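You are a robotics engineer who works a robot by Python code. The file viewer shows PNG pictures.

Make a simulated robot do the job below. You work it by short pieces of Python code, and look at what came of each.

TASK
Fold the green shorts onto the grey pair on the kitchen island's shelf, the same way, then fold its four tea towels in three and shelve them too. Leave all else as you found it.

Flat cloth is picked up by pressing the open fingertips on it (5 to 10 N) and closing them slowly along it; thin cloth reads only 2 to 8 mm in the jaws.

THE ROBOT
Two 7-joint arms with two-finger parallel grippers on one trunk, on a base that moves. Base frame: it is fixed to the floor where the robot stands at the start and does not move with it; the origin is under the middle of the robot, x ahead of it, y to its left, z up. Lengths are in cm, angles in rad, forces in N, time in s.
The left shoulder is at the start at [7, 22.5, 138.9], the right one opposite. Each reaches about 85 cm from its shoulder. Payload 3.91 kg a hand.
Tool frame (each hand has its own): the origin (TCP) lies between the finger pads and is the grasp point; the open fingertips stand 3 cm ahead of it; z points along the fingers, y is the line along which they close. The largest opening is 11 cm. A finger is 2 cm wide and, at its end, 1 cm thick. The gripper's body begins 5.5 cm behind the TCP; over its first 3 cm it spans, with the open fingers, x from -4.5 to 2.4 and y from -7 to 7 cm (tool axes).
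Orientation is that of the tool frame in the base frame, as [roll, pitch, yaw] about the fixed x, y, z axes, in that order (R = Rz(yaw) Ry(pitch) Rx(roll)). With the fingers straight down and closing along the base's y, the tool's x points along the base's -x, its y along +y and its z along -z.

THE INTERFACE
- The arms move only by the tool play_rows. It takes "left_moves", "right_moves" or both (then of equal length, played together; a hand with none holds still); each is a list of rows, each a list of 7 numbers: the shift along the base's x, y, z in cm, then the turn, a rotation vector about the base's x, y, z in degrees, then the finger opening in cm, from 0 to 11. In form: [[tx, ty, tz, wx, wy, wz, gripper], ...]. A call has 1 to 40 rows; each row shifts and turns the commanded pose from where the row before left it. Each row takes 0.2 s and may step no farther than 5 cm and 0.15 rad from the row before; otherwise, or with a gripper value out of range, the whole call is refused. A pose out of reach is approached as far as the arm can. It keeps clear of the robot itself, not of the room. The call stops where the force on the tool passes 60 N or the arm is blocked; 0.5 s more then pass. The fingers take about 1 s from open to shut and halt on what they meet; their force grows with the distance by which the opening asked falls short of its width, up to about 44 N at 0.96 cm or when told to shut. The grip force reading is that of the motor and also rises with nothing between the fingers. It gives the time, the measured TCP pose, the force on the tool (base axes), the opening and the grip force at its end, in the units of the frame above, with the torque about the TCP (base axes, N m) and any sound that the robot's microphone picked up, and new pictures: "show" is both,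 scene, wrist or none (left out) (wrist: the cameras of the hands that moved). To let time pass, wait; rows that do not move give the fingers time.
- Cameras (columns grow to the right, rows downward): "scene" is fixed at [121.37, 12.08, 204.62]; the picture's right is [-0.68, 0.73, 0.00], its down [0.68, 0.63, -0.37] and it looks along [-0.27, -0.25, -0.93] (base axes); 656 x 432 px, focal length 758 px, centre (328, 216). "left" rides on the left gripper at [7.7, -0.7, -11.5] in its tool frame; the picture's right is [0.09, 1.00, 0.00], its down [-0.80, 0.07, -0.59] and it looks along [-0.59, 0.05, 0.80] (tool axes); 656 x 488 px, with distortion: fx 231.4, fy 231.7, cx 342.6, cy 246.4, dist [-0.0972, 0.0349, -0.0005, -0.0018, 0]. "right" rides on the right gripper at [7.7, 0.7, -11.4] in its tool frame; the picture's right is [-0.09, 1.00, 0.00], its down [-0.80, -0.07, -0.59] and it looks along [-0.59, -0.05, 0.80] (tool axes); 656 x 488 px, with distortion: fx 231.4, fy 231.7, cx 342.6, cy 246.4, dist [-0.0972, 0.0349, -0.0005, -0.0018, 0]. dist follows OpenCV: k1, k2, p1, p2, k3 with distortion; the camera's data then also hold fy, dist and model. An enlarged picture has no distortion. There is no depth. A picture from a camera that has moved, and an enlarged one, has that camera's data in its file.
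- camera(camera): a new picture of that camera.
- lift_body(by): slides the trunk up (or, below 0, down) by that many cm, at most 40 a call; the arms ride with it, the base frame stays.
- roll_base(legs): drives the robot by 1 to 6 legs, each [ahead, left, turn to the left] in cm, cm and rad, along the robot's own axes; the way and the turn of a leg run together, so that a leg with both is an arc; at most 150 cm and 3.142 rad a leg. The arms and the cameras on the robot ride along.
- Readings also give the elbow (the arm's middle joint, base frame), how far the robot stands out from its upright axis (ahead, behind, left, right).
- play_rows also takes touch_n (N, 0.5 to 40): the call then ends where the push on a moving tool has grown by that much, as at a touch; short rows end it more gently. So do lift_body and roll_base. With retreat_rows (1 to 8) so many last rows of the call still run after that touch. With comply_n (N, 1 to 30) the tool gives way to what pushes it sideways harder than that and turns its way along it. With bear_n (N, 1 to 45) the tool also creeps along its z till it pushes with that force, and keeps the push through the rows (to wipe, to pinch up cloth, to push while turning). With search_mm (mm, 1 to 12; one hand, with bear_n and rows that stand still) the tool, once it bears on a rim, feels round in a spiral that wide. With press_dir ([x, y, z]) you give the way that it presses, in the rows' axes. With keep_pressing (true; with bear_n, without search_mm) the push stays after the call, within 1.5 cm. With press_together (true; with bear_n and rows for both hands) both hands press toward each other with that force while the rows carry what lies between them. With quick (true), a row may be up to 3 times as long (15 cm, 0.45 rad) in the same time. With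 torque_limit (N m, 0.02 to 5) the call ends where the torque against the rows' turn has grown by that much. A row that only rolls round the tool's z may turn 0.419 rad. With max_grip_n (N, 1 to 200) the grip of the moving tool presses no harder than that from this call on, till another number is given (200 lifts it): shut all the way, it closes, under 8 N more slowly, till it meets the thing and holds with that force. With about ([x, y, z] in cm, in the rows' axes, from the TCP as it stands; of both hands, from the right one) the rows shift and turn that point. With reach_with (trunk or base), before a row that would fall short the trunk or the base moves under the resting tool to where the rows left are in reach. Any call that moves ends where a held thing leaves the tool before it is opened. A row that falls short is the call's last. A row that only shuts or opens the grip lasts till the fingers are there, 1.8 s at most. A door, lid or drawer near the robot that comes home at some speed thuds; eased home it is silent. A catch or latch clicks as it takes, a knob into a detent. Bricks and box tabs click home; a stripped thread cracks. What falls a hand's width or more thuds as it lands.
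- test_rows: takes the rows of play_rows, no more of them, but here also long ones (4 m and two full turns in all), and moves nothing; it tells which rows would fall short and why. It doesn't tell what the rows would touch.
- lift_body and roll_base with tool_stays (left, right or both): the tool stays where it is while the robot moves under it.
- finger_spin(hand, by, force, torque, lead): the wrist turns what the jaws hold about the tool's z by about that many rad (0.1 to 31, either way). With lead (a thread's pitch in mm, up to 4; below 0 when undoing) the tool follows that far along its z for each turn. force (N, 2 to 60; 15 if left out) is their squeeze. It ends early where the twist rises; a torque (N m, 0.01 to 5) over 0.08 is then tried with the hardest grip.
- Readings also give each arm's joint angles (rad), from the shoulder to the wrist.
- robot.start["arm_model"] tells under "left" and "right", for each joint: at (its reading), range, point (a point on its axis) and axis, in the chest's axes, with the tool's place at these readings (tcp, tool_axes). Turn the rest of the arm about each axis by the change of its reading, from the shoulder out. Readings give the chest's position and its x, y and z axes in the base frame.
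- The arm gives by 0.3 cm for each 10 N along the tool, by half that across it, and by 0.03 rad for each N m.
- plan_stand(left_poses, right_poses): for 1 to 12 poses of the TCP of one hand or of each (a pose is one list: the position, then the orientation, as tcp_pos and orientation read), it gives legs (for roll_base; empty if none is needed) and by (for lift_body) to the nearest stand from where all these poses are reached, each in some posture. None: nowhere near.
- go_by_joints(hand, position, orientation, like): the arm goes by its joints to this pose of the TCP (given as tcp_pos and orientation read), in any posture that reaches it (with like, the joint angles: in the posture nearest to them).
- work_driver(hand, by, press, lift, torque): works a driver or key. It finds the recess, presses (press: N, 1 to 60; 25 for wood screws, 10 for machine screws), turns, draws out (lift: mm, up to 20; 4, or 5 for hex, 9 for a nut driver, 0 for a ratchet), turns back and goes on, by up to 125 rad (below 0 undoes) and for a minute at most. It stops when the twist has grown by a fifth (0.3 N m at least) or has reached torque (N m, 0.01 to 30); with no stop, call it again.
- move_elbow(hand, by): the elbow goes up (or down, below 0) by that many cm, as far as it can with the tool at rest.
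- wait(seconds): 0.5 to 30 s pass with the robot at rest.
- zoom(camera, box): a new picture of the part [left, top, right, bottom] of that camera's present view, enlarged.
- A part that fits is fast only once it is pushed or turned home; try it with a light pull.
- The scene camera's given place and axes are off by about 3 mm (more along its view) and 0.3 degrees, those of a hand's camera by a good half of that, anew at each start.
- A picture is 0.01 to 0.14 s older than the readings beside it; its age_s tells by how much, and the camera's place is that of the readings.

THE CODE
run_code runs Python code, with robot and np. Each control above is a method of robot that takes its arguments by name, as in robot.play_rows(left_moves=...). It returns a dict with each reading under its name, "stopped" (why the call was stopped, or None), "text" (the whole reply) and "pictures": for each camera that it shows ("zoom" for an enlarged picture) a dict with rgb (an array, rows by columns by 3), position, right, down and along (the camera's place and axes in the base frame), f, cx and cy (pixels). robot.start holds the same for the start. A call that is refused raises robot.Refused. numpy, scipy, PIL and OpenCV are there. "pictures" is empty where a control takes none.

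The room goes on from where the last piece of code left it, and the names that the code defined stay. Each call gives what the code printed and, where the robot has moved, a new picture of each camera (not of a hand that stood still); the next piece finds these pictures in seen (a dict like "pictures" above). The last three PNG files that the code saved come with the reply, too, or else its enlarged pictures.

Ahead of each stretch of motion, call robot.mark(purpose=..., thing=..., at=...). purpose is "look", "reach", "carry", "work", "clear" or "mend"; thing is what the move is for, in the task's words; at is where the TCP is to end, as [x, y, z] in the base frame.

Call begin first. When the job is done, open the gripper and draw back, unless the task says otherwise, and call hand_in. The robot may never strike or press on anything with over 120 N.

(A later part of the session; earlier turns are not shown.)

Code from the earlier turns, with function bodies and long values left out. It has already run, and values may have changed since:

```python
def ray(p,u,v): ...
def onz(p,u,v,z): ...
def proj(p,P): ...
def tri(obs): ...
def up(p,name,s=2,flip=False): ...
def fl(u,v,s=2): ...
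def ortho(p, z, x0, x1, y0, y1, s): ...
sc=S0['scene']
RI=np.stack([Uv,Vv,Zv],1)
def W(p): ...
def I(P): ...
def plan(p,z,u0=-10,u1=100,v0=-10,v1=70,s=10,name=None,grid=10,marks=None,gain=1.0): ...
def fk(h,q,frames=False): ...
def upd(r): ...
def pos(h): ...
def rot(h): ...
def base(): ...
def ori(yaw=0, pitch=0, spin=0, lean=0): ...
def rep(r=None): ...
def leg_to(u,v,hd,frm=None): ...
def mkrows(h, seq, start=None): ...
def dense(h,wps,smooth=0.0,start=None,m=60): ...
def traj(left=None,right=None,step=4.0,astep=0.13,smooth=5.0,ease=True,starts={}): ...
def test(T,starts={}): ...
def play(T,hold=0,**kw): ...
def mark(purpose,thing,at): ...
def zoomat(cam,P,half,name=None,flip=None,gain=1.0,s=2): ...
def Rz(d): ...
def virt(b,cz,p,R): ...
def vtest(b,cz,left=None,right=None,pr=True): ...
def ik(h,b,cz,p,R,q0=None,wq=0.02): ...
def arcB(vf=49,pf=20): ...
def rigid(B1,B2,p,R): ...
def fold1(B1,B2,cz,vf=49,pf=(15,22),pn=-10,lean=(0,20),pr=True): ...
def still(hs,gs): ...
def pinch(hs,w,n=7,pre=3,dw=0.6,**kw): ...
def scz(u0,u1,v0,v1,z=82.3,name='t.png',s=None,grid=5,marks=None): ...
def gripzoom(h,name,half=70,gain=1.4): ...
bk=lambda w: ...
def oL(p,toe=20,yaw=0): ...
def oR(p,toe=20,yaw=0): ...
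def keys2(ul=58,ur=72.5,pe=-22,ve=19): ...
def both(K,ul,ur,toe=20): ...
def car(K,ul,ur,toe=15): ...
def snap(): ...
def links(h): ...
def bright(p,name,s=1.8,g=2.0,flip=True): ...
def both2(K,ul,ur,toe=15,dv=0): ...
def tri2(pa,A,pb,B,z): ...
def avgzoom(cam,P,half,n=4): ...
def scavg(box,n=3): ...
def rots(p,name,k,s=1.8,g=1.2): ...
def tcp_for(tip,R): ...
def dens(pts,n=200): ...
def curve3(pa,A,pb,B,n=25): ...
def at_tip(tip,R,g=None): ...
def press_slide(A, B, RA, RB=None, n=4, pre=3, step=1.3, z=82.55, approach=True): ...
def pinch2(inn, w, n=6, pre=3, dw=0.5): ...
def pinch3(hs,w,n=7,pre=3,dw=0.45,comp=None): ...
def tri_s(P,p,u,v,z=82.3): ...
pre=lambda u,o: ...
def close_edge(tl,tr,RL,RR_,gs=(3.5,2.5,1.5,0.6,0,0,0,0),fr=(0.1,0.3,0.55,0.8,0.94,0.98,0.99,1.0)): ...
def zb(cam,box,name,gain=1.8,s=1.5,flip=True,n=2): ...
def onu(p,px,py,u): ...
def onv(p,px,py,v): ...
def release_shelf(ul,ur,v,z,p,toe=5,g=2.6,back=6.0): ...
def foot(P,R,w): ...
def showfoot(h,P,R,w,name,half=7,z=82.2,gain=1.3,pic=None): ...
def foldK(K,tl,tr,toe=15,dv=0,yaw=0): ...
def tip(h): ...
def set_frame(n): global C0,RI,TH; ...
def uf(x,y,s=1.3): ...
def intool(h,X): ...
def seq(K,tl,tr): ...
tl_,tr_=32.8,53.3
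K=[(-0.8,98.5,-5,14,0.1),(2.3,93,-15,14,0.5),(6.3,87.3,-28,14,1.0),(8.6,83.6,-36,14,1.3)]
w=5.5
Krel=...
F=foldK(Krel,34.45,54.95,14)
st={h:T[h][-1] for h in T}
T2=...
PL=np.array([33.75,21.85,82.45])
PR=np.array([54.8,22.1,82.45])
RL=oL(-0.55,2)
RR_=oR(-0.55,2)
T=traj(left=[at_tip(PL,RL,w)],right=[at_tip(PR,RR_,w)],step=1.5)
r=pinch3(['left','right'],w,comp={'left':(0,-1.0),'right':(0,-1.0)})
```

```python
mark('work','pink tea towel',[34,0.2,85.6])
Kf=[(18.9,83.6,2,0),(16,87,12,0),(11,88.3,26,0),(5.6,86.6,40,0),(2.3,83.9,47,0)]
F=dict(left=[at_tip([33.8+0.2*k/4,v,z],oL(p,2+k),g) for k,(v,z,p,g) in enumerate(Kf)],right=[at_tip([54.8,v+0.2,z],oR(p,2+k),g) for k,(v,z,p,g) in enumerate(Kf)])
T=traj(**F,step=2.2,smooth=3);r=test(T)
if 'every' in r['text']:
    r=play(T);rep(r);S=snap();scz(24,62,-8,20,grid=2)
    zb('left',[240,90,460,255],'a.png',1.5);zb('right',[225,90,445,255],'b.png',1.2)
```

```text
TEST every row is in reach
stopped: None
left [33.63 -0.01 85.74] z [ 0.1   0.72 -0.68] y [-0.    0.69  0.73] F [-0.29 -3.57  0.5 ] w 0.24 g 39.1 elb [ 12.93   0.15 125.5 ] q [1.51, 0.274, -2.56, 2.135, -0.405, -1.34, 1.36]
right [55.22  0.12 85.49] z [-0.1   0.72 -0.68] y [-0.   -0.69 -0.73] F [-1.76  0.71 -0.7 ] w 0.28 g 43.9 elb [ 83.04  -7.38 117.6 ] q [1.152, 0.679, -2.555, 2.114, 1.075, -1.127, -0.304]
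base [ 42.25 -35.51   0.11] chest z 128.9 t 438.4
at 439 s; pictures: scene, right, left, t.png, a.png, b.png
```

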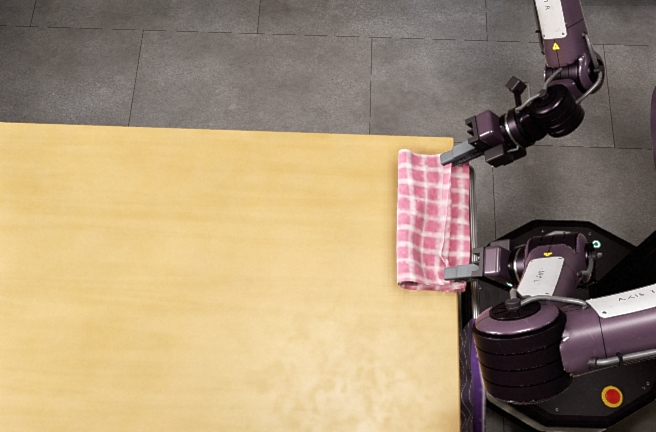

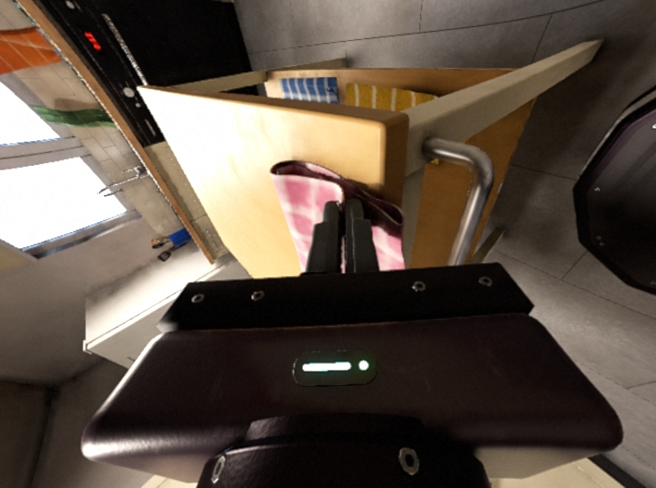

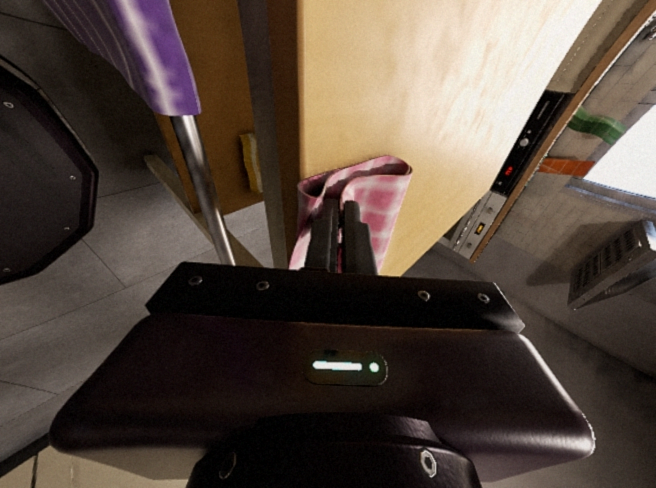

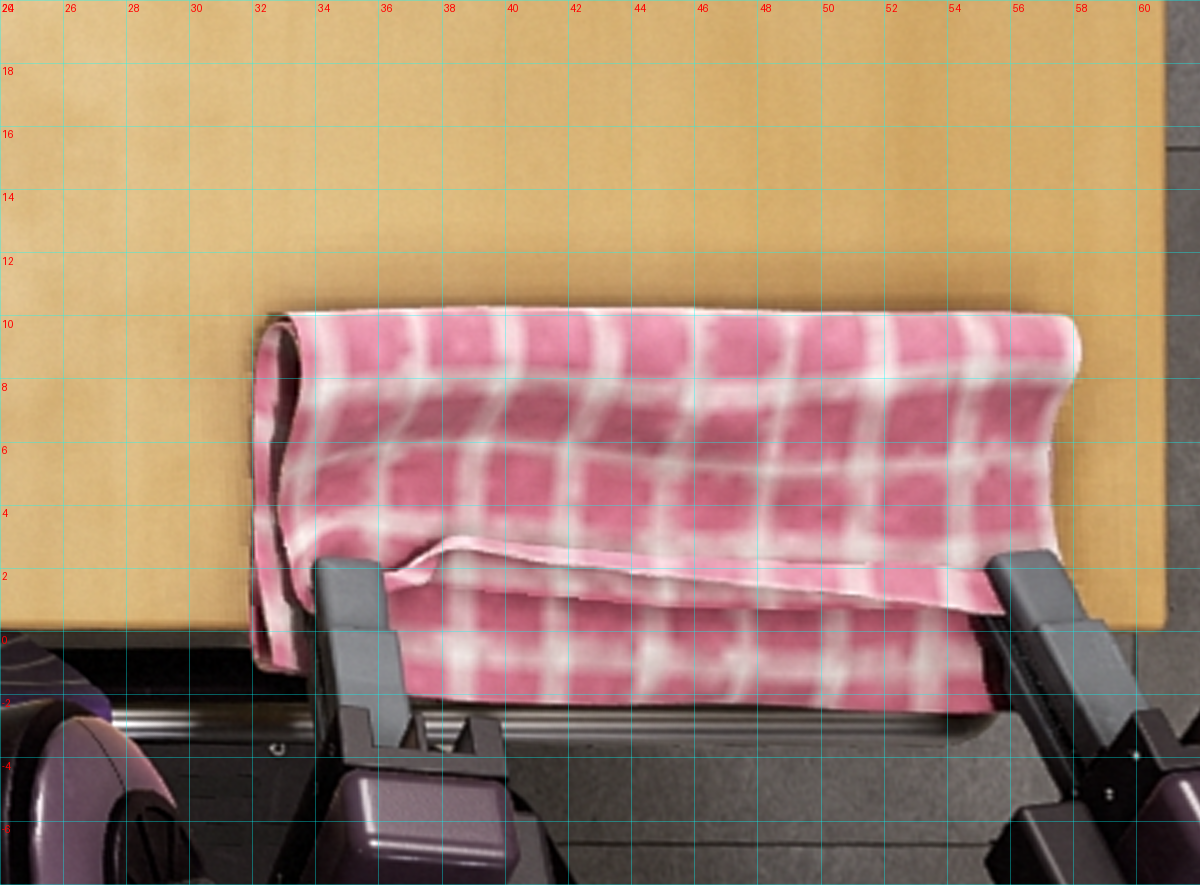

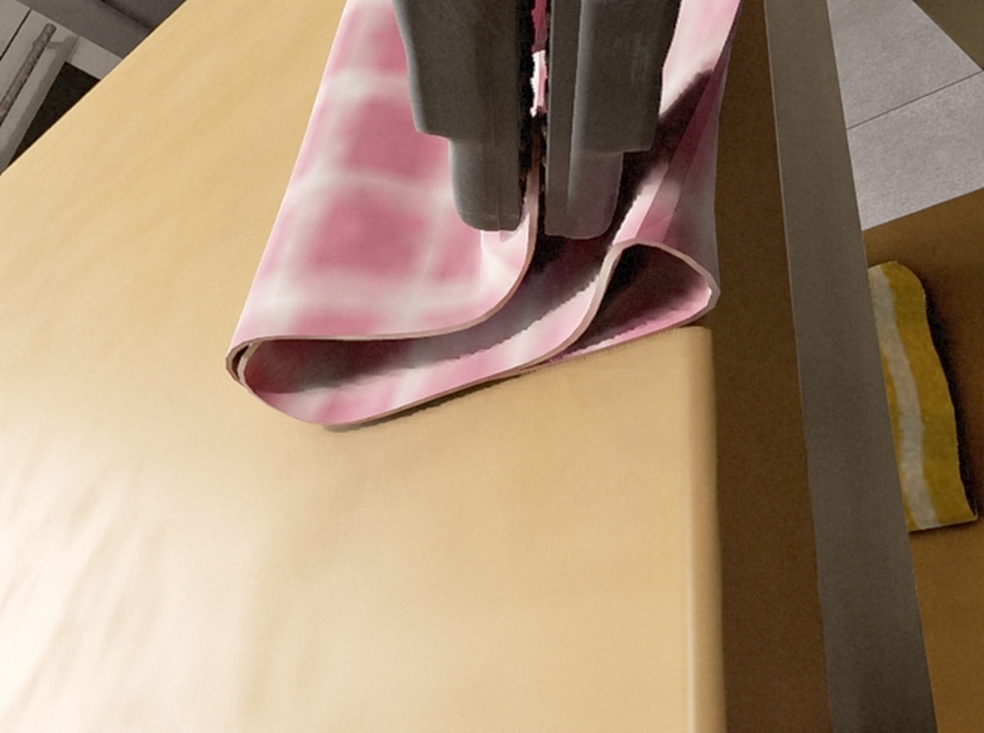

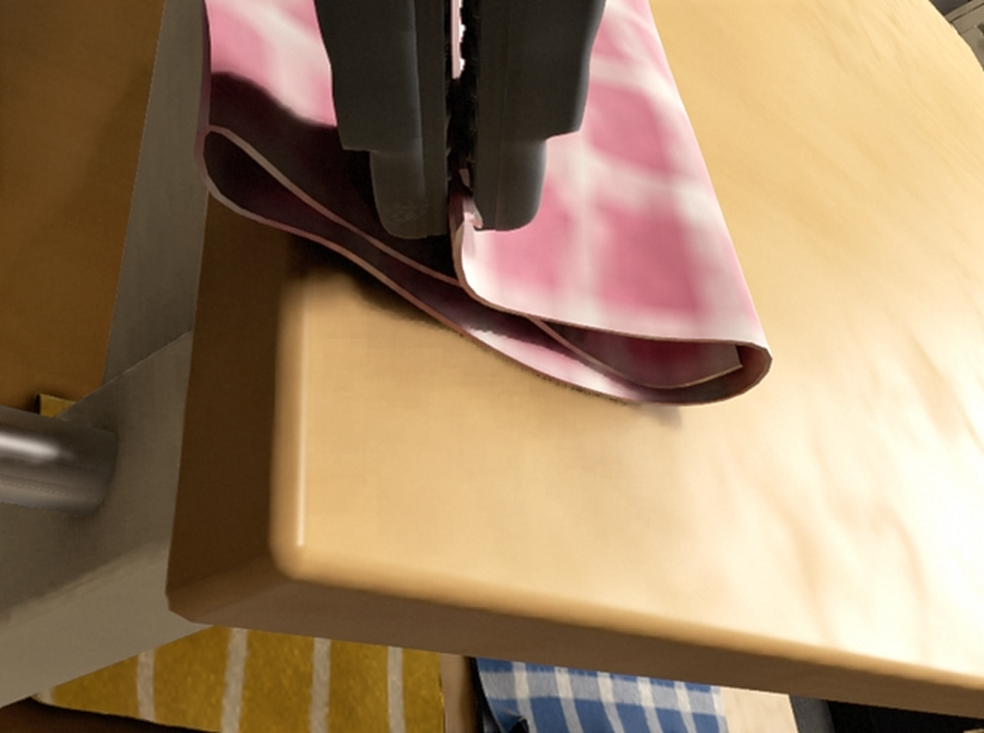

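```python
tl,tr=tip('left'),tip('right');print(tl,tr)
r=press_slide({'left':tl[:2],'right':tr[:2]},{'left':tl[:2]+[0,-0.9],'right':tr[:2]+[0,-0.5]},{'left':rot('left'),'right':rot('right')},n=4,step=0.6,approach=False);rep(r)
S=snap();scz(24,62,-8,20,grid=2)
zb('left',[240,90,460,255],'a.png',1.5);zb('right',[225,90,445,255],'b.png',1.2)
D=[(0,0.35,0,0),(0,0.9,1.5,0),(-0.05,1.45,3,0),(-0.15,1.55,3,0),(-0.3,1.6,3,0),(-1.3,1.6,3,2),(-3.3,1.7,3.2,5),(-5.5,2.0,3.6,8),(-6.8,2.3,4,10)]
T={h:[at_tip(tip(h)+[0,dv,dz],o(47+dp,6),g) for dv,dz,g,dp in D] for h,o in(('left',oL),('right',oR))}
st={h:T[h][-1] for h in T}
T2=traj(left=[at_tip([35.3,-7,84],oL(78,5),4.5),at_tip([36,-6.3,81.9],oL(97,5),4.5)],right=[at_tip([53.7,-7,84],oR(78,5),4.5),at_tip([53,-6.3,81.9],oR(97,5),4.5)],starts=st,smooth=2,ease=False)
TT={h:T[h]+T2[h] for h in T};r=test(TT)
```

```text
[33.93  2.17 83.7 ] [54.91  2.29 83.45]
stopped: None
left [33.67 -0.95 85.23] z [ 0.1   0.73 -0.68] y [-0.    0.68  0.73] F [-2.01 -1.44  3.1 ] w 0.24 g 38.7 elb [ 13.29   0.11 124.7 ] q [1.482, 0.26, -2.569, 2.131, -0.396, -1.37, 1.361]
right [55.22 -0.22 85.22] z [-0.1   0.73 -0.68] y [-0.01 -0.68 -0.73] F [-1.87  2.12  3.3 ] w 0.26 g 44.4 elb [ 82.45  -7.14 117.2 ] q [1.14, 0.656, -2.573, 2.1, 1.131, -1.127, -0.328]
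base [ 42.25 -35.51   0.11] chest z 128.9 t 440.2
TEST left hand would fall short: row 11, 12, 13, 14, 15 (row 11: joint 3, 6 at its end (1 is at the shoulder); short by 0.6 cm and 0.07 rad; another posture of the arm reaches the last pose; with reach_with the robot looks for a place from which the rows are in reach)
at 441 s; pictures: scene, left, t.png, a.png, b.png
```

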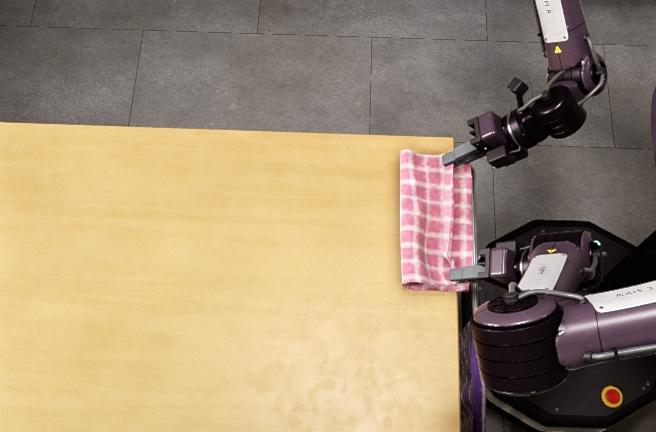

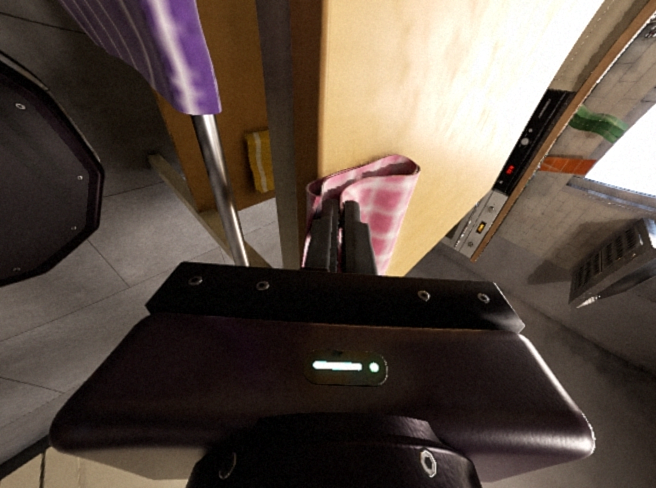

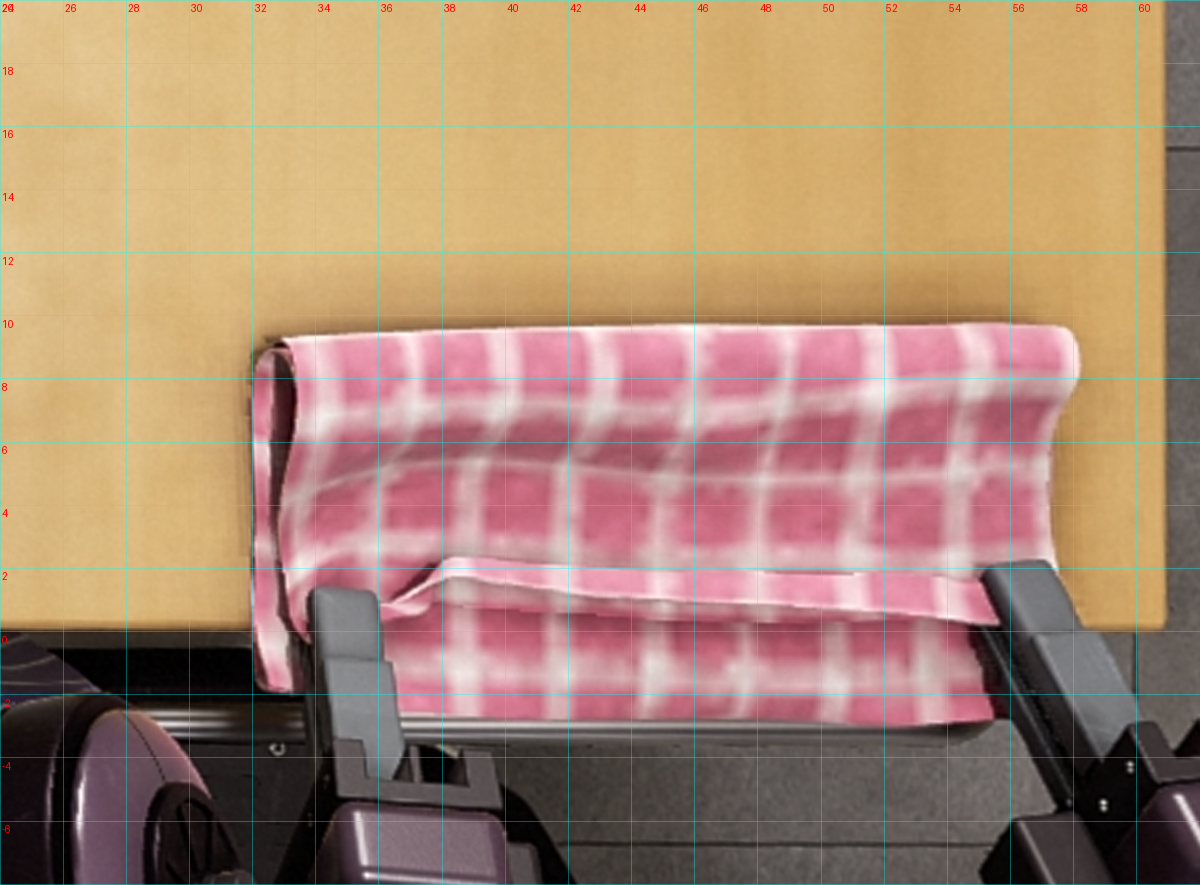

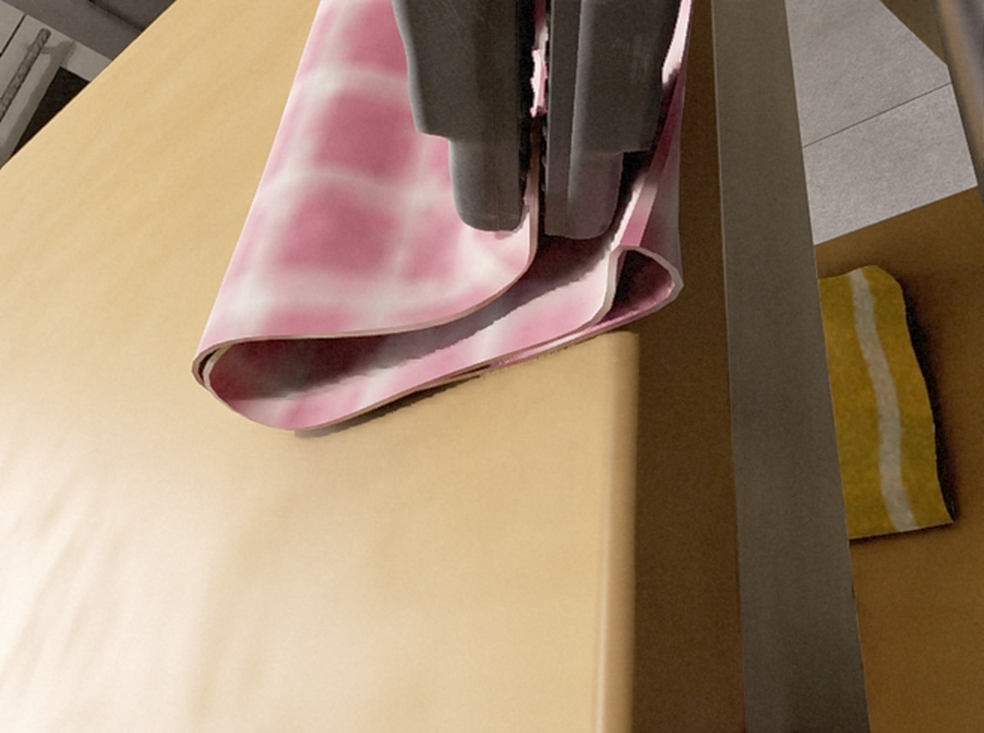

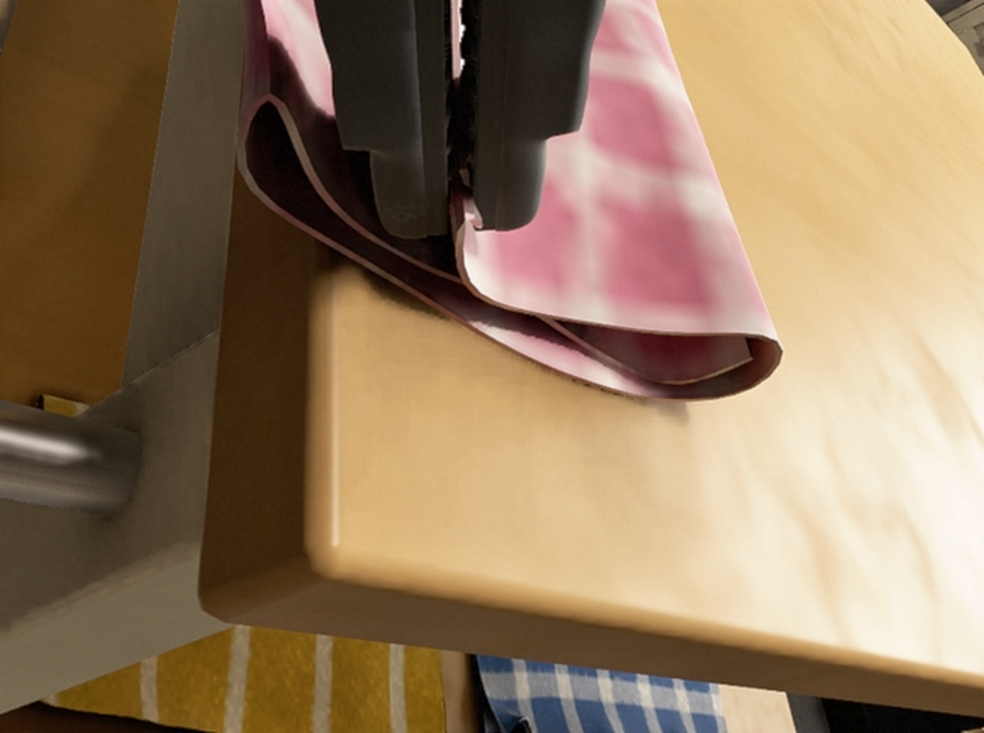

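```python
mark('clear','pink tea towel',[35,-7,88])
D=[(0,0.35,0,0),(0,0.95,1.5,0),(-0.05,1.55,3,0),(-0.2,1.75,3,0),(-0.5,2.2,3,0),(-1.6,3.0,3,2),(-3.4,3.4,3.2,4),(-5.3,3.4,3.6,6),(-6.5,3.2,4,7)]
T={h:[at_tip(tip(h)+[0,dv,dz],o(47+dp,6),g) for dv,dz,g,dp in D] for h,o in(('left',oL),('right',oR))}
r=test(T)
if 'every' in r['text']:
    r=play(T);rep(r);S=snap();scz(24,62,-8,20,grid=2)
    zb('left',[280,90,500,255],'a.png',1.5);zb('right',[185,90,405,255],'b.png',1.2)
```

```text
TEST every row is in reach
stopped: None
left [33.61 -7.65 88.11] z [ 0.1   0.8  -0.59] y [0.   0.59 0.81] F [-1.91 -1.92  0.9 ] w 4.04 g 0.1 elb [ 11.95  -1.77 118.7 ] q [1.267, 0.314, -2.471, 2.243, -0.634, -1.759, 1.456]
right [55.21 -7.14 87.96] z [-0.11  0.8  -0.59] y [ 0.01 -0.59 -0.8 ] F [-1.54 -0.26 -0.9 ] w 3.97 g 0.1 elb [ 86.17 -24.65 107.8 ] q [0.215, 0.84, -1.852, 2.203, 1.463, -0.628, -1.218]
base [ 42.25 -35.51   0.11] chest z 128.86 t 443.5
at 444 s; pictures: scene, right, left, t.png, a.png, b.png
```

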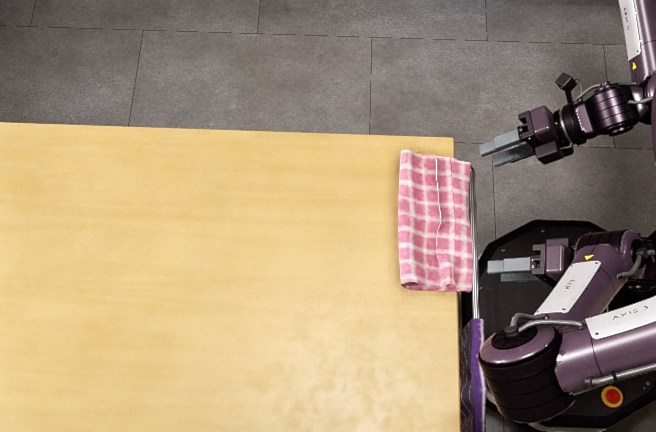

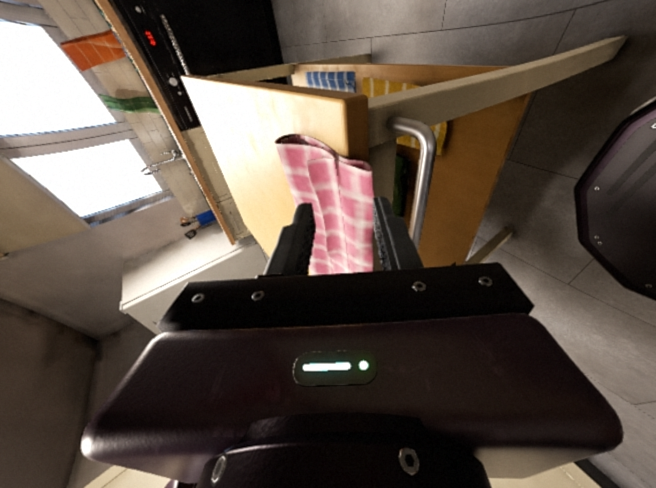

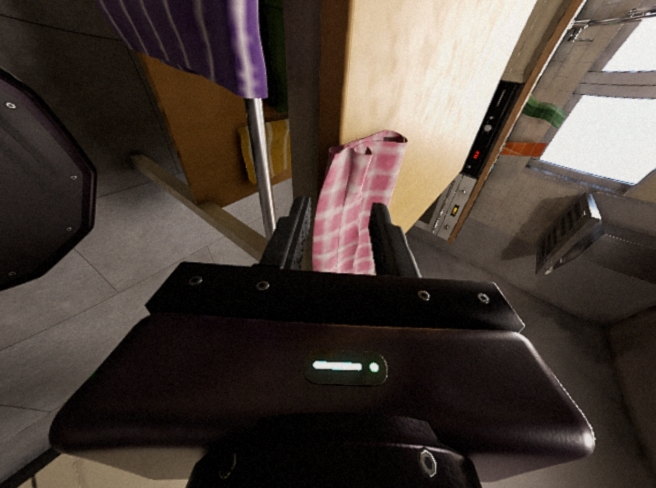

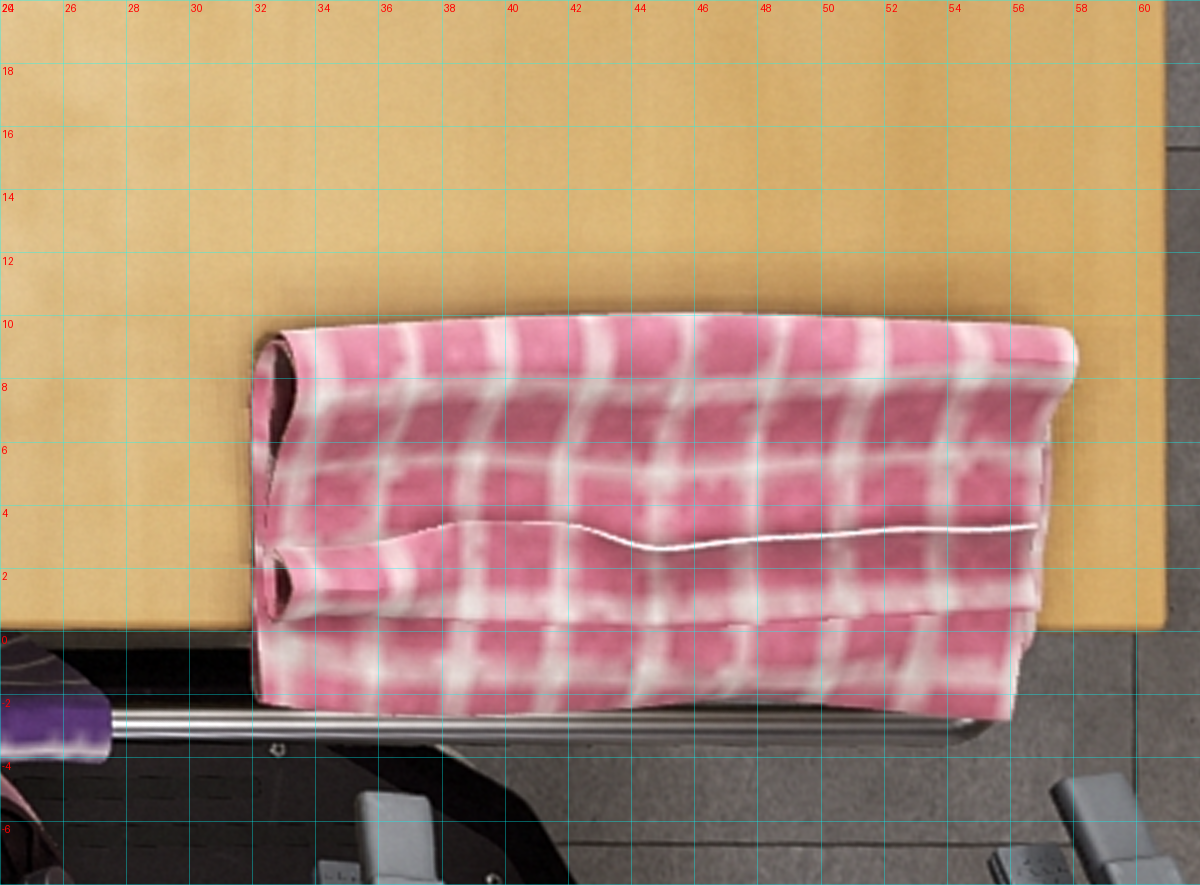

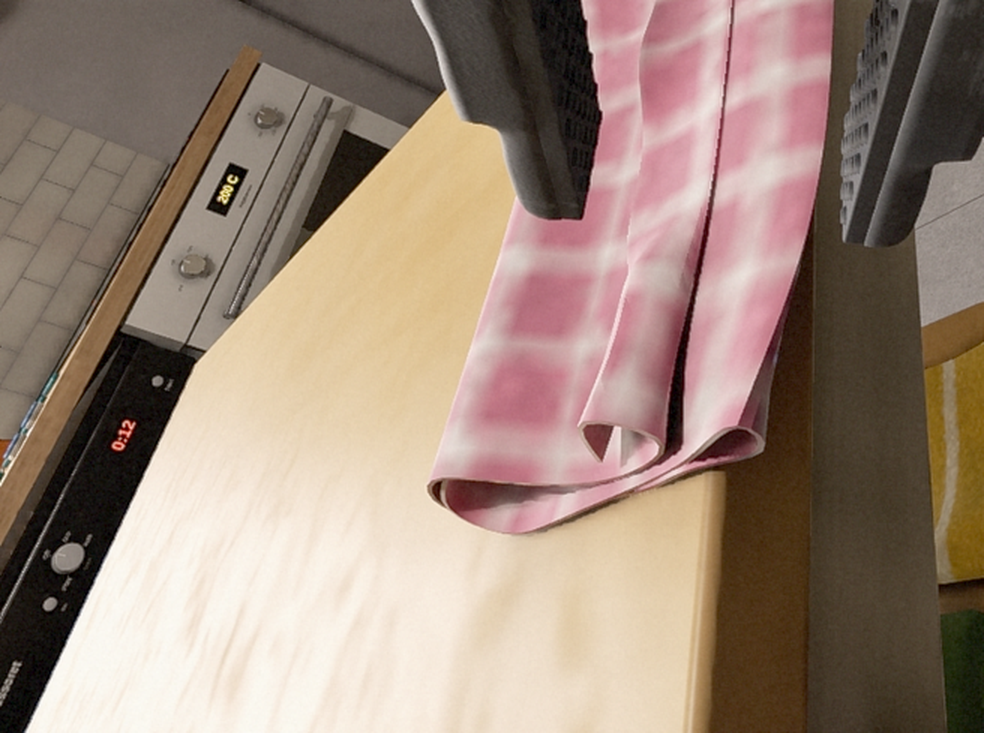

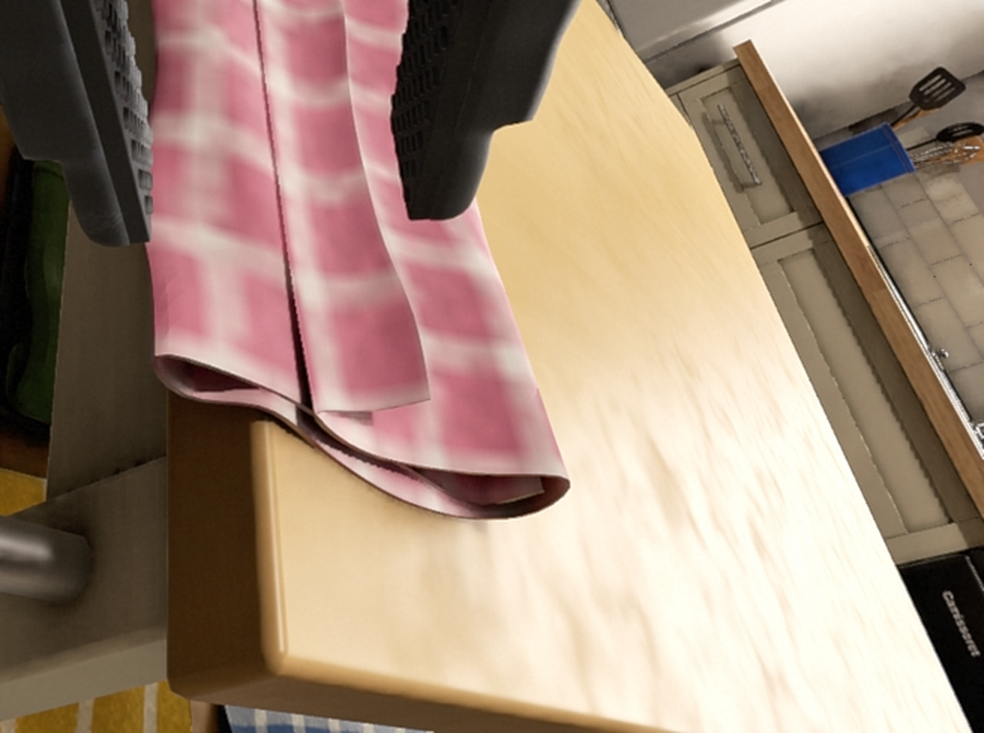

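```python
zl=zb('left',[280,90,500,255],'t.png',1.5);zr=zb('right',[185,90,405,255],'t.png',1.2)
Zs=scavg([390,140,490,300],3)
def hem_pt(z,px,vs):  # px in the flipped 1.5x picture; vs: function u-> apparent v in the scene plan
    x,y=uf(*px,1.5);o,d=ray(z,x,y);o=I(o);d=d@RI;c=I(sc['position']);best=None
    for t in np.arange(10,50,.02):
        P=o+t*d;Q=c+(P-c)*(82.3-c[2])/(P[2]-c[2]);e=abs(Q[1]-vs(Q[0]))
        if best is None or e<best[0]: best=(e,P)
    return best[1].round(2)
hv=lambda u:np.interp(u,[33,36,38.5,42,44.8,48,52.5,57],[2.6,2.85,3.5,3.4,2.65,3.0,3.3,3.35])
fv=lambda u:np.interp(u,[33,44,57],[0.45,0.2,0.8])
print('hem R',[hem_pt(zr,p,hv) for p in[(429,400),(415,325),(385,245),(360,170),(350,90),(346,10)]])
print('fold R',[hem_pt(zr,p,fv) for p in[(313,410),(293,290),(275,170),(262,50)]])
print('hem L',[hem_pt(zl,p,hv) for p in[(582,425),(612,345),(628,265),(636,180),(640,80),(652,10)]])
print('fold L',[hem_pt(zl,p,fv) for p in[(664,445),(688,300),(708,190),(728,40)]])
lv=lambda u:np.interp(u,[33,45,58],[9.5,10.1,9.7])
print('loop',[hem_pt(zr,p,lv) for p in[(568,482),(525,330)]],[hem_pt(zl,p,lv) for p in[(430,487),(480,310)]])
sv=lambda u:np.interp(u,[33,38,45,56],[5.1,5.5,5.1,5.7])
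print('stripe',[hem_pt(zr,p,sv) for p in[(440,440),(425,320)]],[hem_pt(zl,p,sv) for p in[(572,440),(595,300)]])
up(Zs,'a.png',2)
```

```text
hem R [array([55.8 ,  3.58, 84.  ]), array([54.01,  3.57, 84.01]), array([51.76,  3.47, 83.65]), array([49.45,  3.29, 83.39]), array([46.89,  3.12, 83.59]), array([44.15,  2.91, 84.02])]
fold R [array([56.34,  0.85, 82.69]), array([53.63,  0.7 , 82.59]), array([50.41,  0.54, 82.52]), array([46.57,  0.38, 82.58])]
hem L [array([32.56,  2.78, 83.57]), array([34.63,  2.87, 83.09]), array([37.04,  3.23, 82.79]), array([39.83,  3.52, 82.79]), array([42.97,  3.19, 83.37]), array([45.67,  2.97, 83.48])]
fold L [array([31.81,  0.53, 82.8 ]), array([35.1 ,  0.45, 82.63]), array([38.13,  0.35, 82.44]), array([43.2 ,  0.22, 82.34])]
loop [array([56.33,  9.89, 84.37]), array([52.06, 10.03, 84.26])] [array([32.51,  9.66, 84.12]), array([37.72,  9.9 , 83.93])]
stripe [array([55.86,  5.79, 83.  ]), array([52.9 ,  5.67, 83.28])] [array([33.09,  5.14, 82.54]), array([36.99,  5.44, 82.42])]
at 444 s; pictures: t.png, a.png
```

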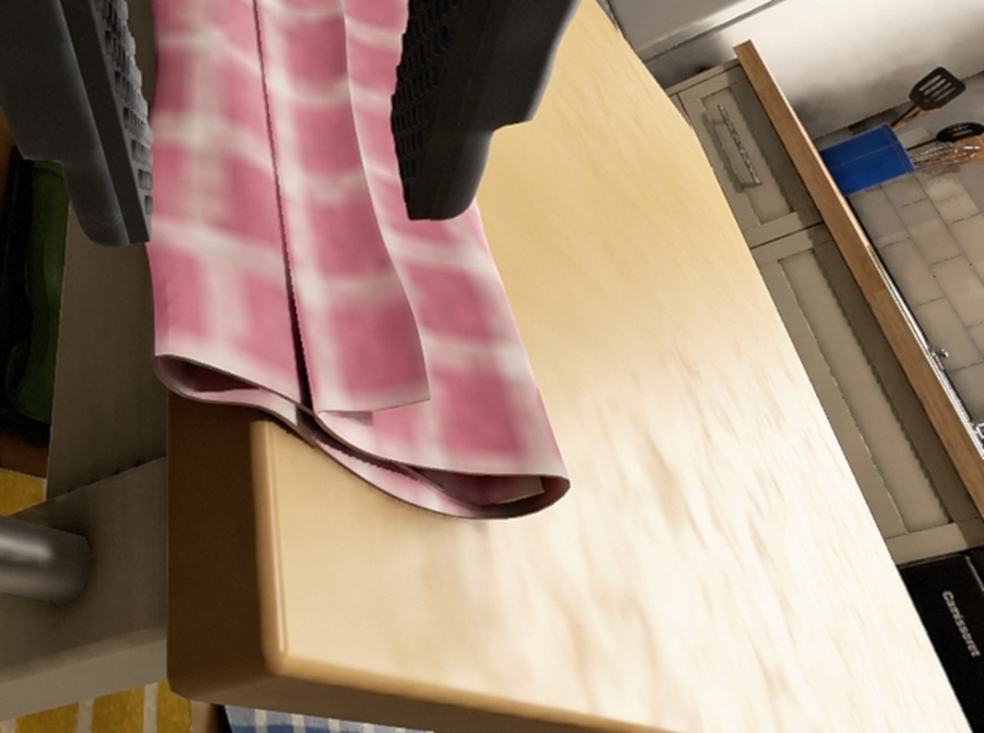

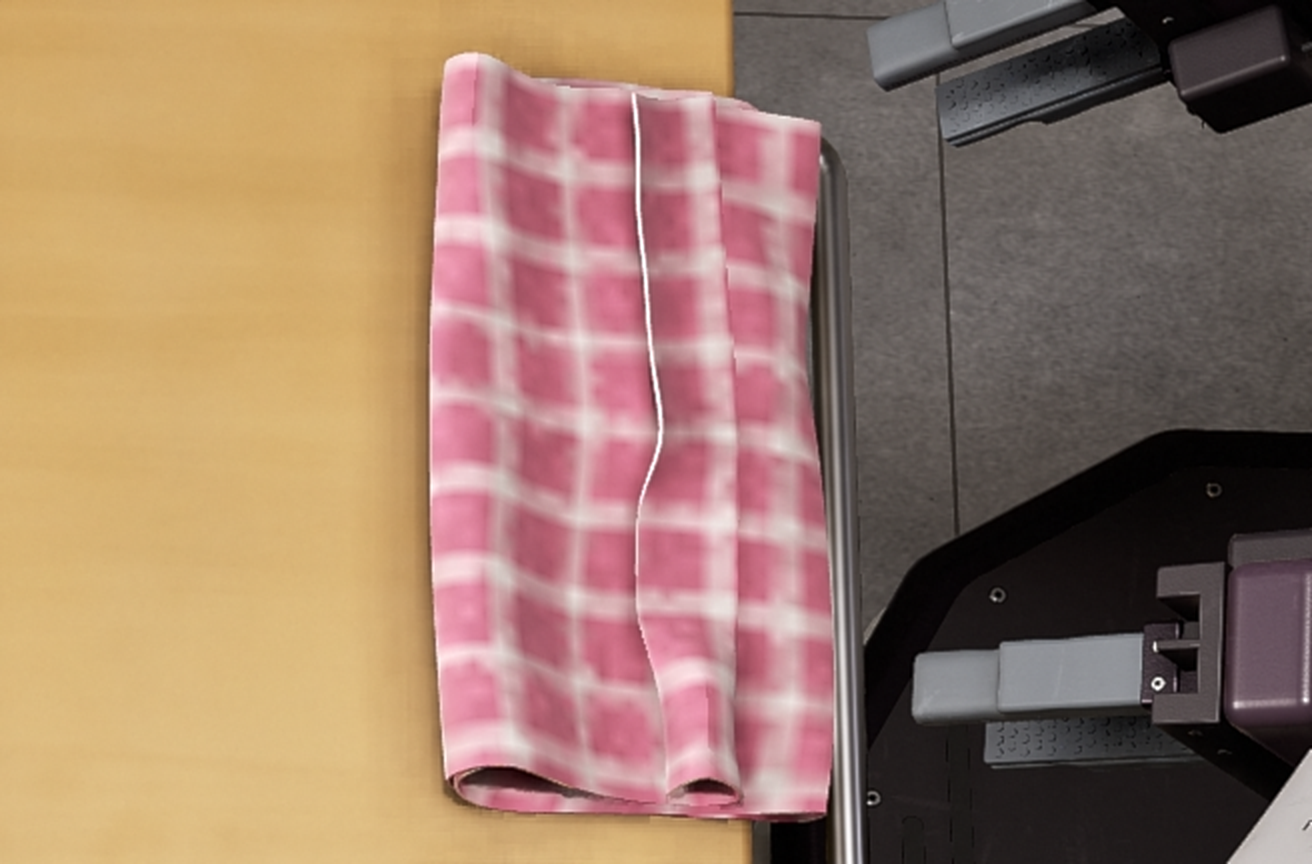

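```python
mark('mend','pink tea towel',[34.5,3.5,87])
ws=5.0;ps=-28;toe=6
def scoopP(P,R): 
    y=R[:,1]*np.sign(R[1,1]);return at_tip(np.array(P)-ws/2*y,R,ws)
RL,RR_=oL(ps,toe),oR(ps,toe)
T=traj(left=[at_tip([34.3,-1,89],oL(20,10),4.5),scoopP([34.9,4.0,86.5],RL),scoopP([34.9,4.0,84.5],RL)],right=[at_tip([54.3,-1,89],oR(20,10),4.5),scoopP([53.7,4.6,86.5],RR_),scoopP([53.7,4.6,84.7],RR_)],step=3,smooth=2.5)
r=test(T)
if 'every' in r['text']:
    r=play(T);rep(r);S=snap()
    zl=zb('left',[250,110,450,260],'a.png',1.5);zr=zb('right',[235,110,435,260],'b.png',1.2)
```

```text
TEST right hand would fall short: row 10, 11, 12 (row 10: joint 6 at its end (1 is at the shoulder); short by 0.8 cm and 0.122 rad; another posture of the arm reaches the last pose; with reach_with the robot looks for a place from which the rows are in reach)
at 444 s; pictures: scene
```

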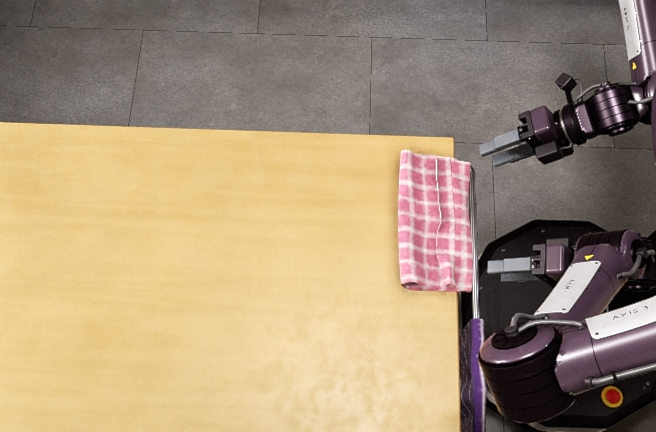

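```python
ok=None
for mid,toeR in (([at_tip([54.3,1,88.5],oR(28,20),4.5)],6),([at_tip([54.3,1,88.5],oR(28,20),4.5)],12),([at_tip([54.3,3,88],oR(38,16),4.5)],12),([at_tip([54.3,2,88],oR(30,28),4.5)],15)):
    RR_=oR(ps,toeR)
    T=traj(left=[at_tip([34.3,-1,89],oL(20,10),4.5),scoopP([34.9,4.0,86.5],RL),scoopP([34.9,4.0,84.5],RL)],right=mid+[scoopP([53.7,4.6,86.5],RR_),scoopP([53.7,4.6,84.7],RR_)],step=3,smooth=2.5)
    r=test(T)
    if 'every' in r['text']: ok=T;print(toeR);break
```

```text
TEST every row is in reach
6
at 444 s; pictures: scene
```

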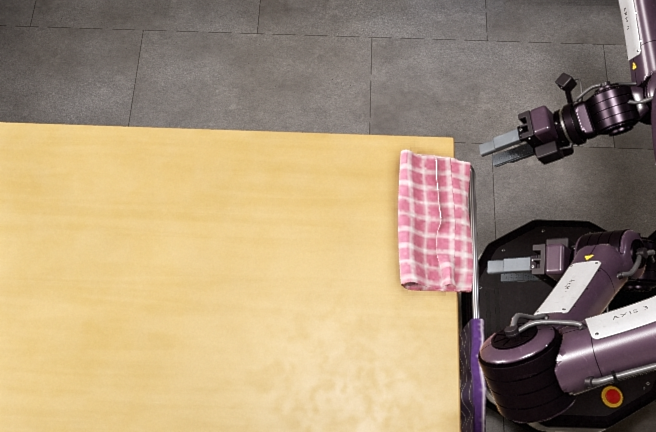

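```python
r=play(ok);rep(r);S=snap()
for h in('left','right'):
    y=rot(h)[:,1]*np.sign(rot(h)[1,1]);print(h,tip(h)+ws/2*y)
zl=zb('left',[250,110,450,260],'a.png',1.5);zr=zb('right',[235,110,435,260],'b.png',1.2)
```

```text
stopped: None
left [34.6   3.24 88.22] z [ 0.11 -0.46 -0.88] y [-0.    0.89 -0.46] F [-0.01  0.14  0.7 ] w 4.94 g 0.0 elb [ 10.79  -0.51 125.  ] q [1.459, 0.375, -1.967, 1.468, -1.246, 0.414, 1.105]
right [53.96  3.87 88.42] z [-0.11 -0.46 -0.88] y [-0.   -0.89  0.46] F [ 0.37 -0.18 -0.7 ] w 4.97 g 0.1 elb [ 77.15  -1.96 122.5 ] q [1.351, 0.48, -1.791, 1.442, -1.41, 0.302, 0.974]
base [ 42.25 -35.51   0.11] chest z 128.91 t 447.8
left [34.92  4.08 84.42]
right [53.65  4.69 84.62]
at 448 s; pictures: scene, right, left, a.png, b.png
```

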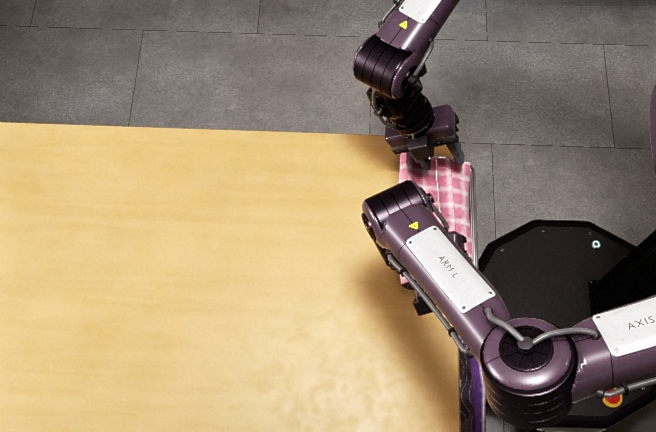

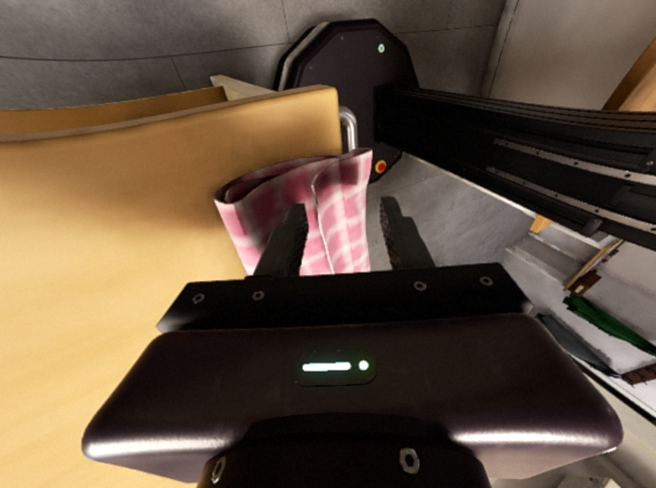

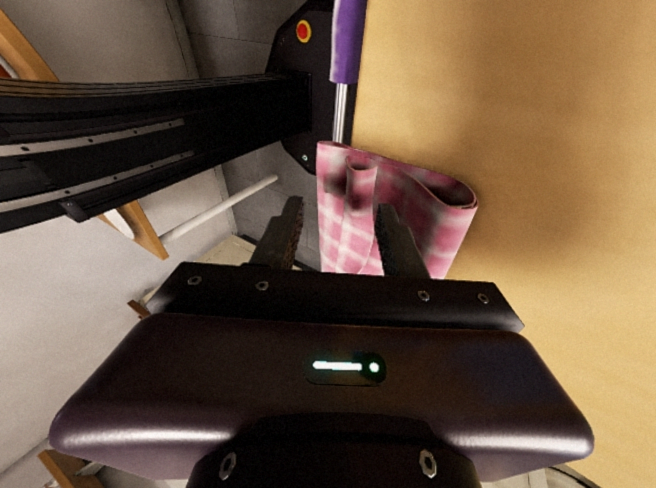

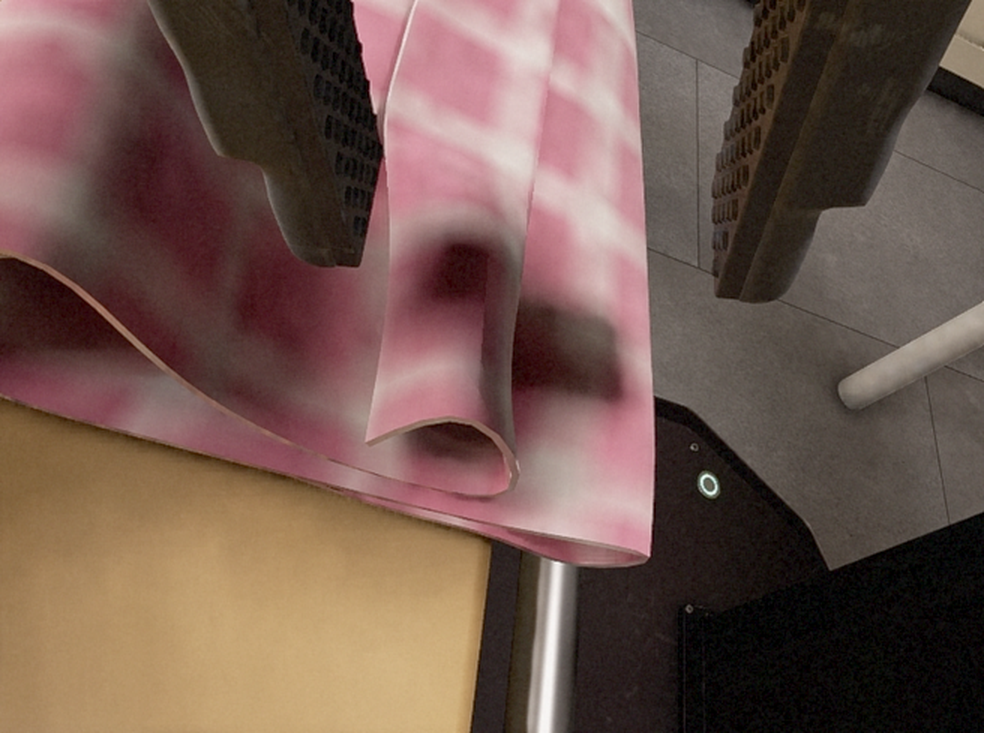

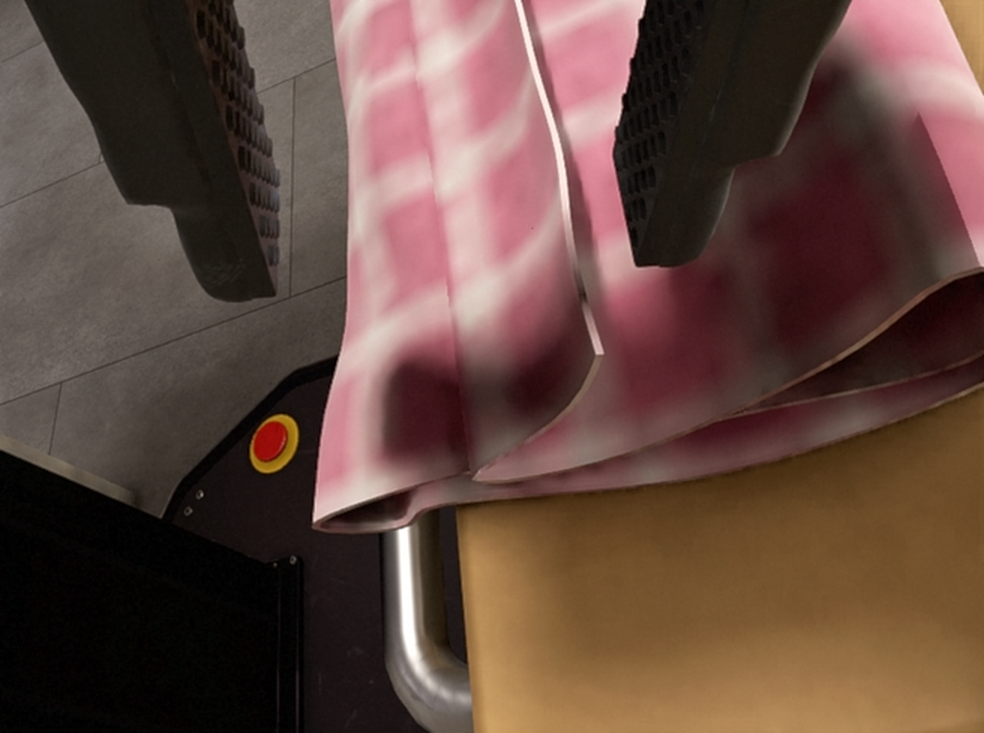

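```python
Lp=[(3.8,83.25),(2.5,83.2),(1.2,83.9),(-0.6,84.8),(-2.2,85.3),(-3.8,86.3)];Rp=[(4.4,83.45),(2.9,83.35),(1.4,84.0),(-0.5,84.8),(-2.2,85.3),(-3.8,86.3)]
pp=[-28,-28,-26,-22,-18,-12]
T=traj(left=[scoopP([34.7,v,z],oL(p,6)) for (v,z),p in zip(Lp,pp)],right=[scoopP([53.9,v,z],oR(p,6)) for (v,z),p in zip(Rp,pp)],step=1.1,smooth=0.6)
r=test(T)
if 'every' in r['text']:
    r=play(T);rep(r);S=snap();scz(24,62,-8,20,grid=2)
    zl=zb('left',[300,110,520,275],'a.png',1.5);zr=zb('right',[165,110,385,275],'b.png',1.2)
```

```text
TEST every row is in reach
stopped: None
left [34.45 -5.57 89.74] z [ 0.1  -0.21 -0.97] y [ 0.    0.98 -0.21] F [ 1.16 -0.33  1.5 ] w 4.94 g 0.0 elb [  5.16  -2.94 125.9 ] q [1.484, 0.578, -1.963, 2.053, -1.136, -0.044, 1.436]
right [54.25 -5.56 89.78] z [-0.11 -0.21 -0.97] y [-0.   -0.98  0.21] F [ 0.21  0.09 -0.7 ] w 4.97 g 0.0 elb [ 83.35  -5.01 125.8 ] q [1.471, 0.716, -1.957, 2.098, -1.154, -0.059, 1.351]
base [ 42.25 -35.51   0.11] chest z 128.88 t 450.5
at 450 s; pictures: scene, right, left, t.png, a.png, b.png
```

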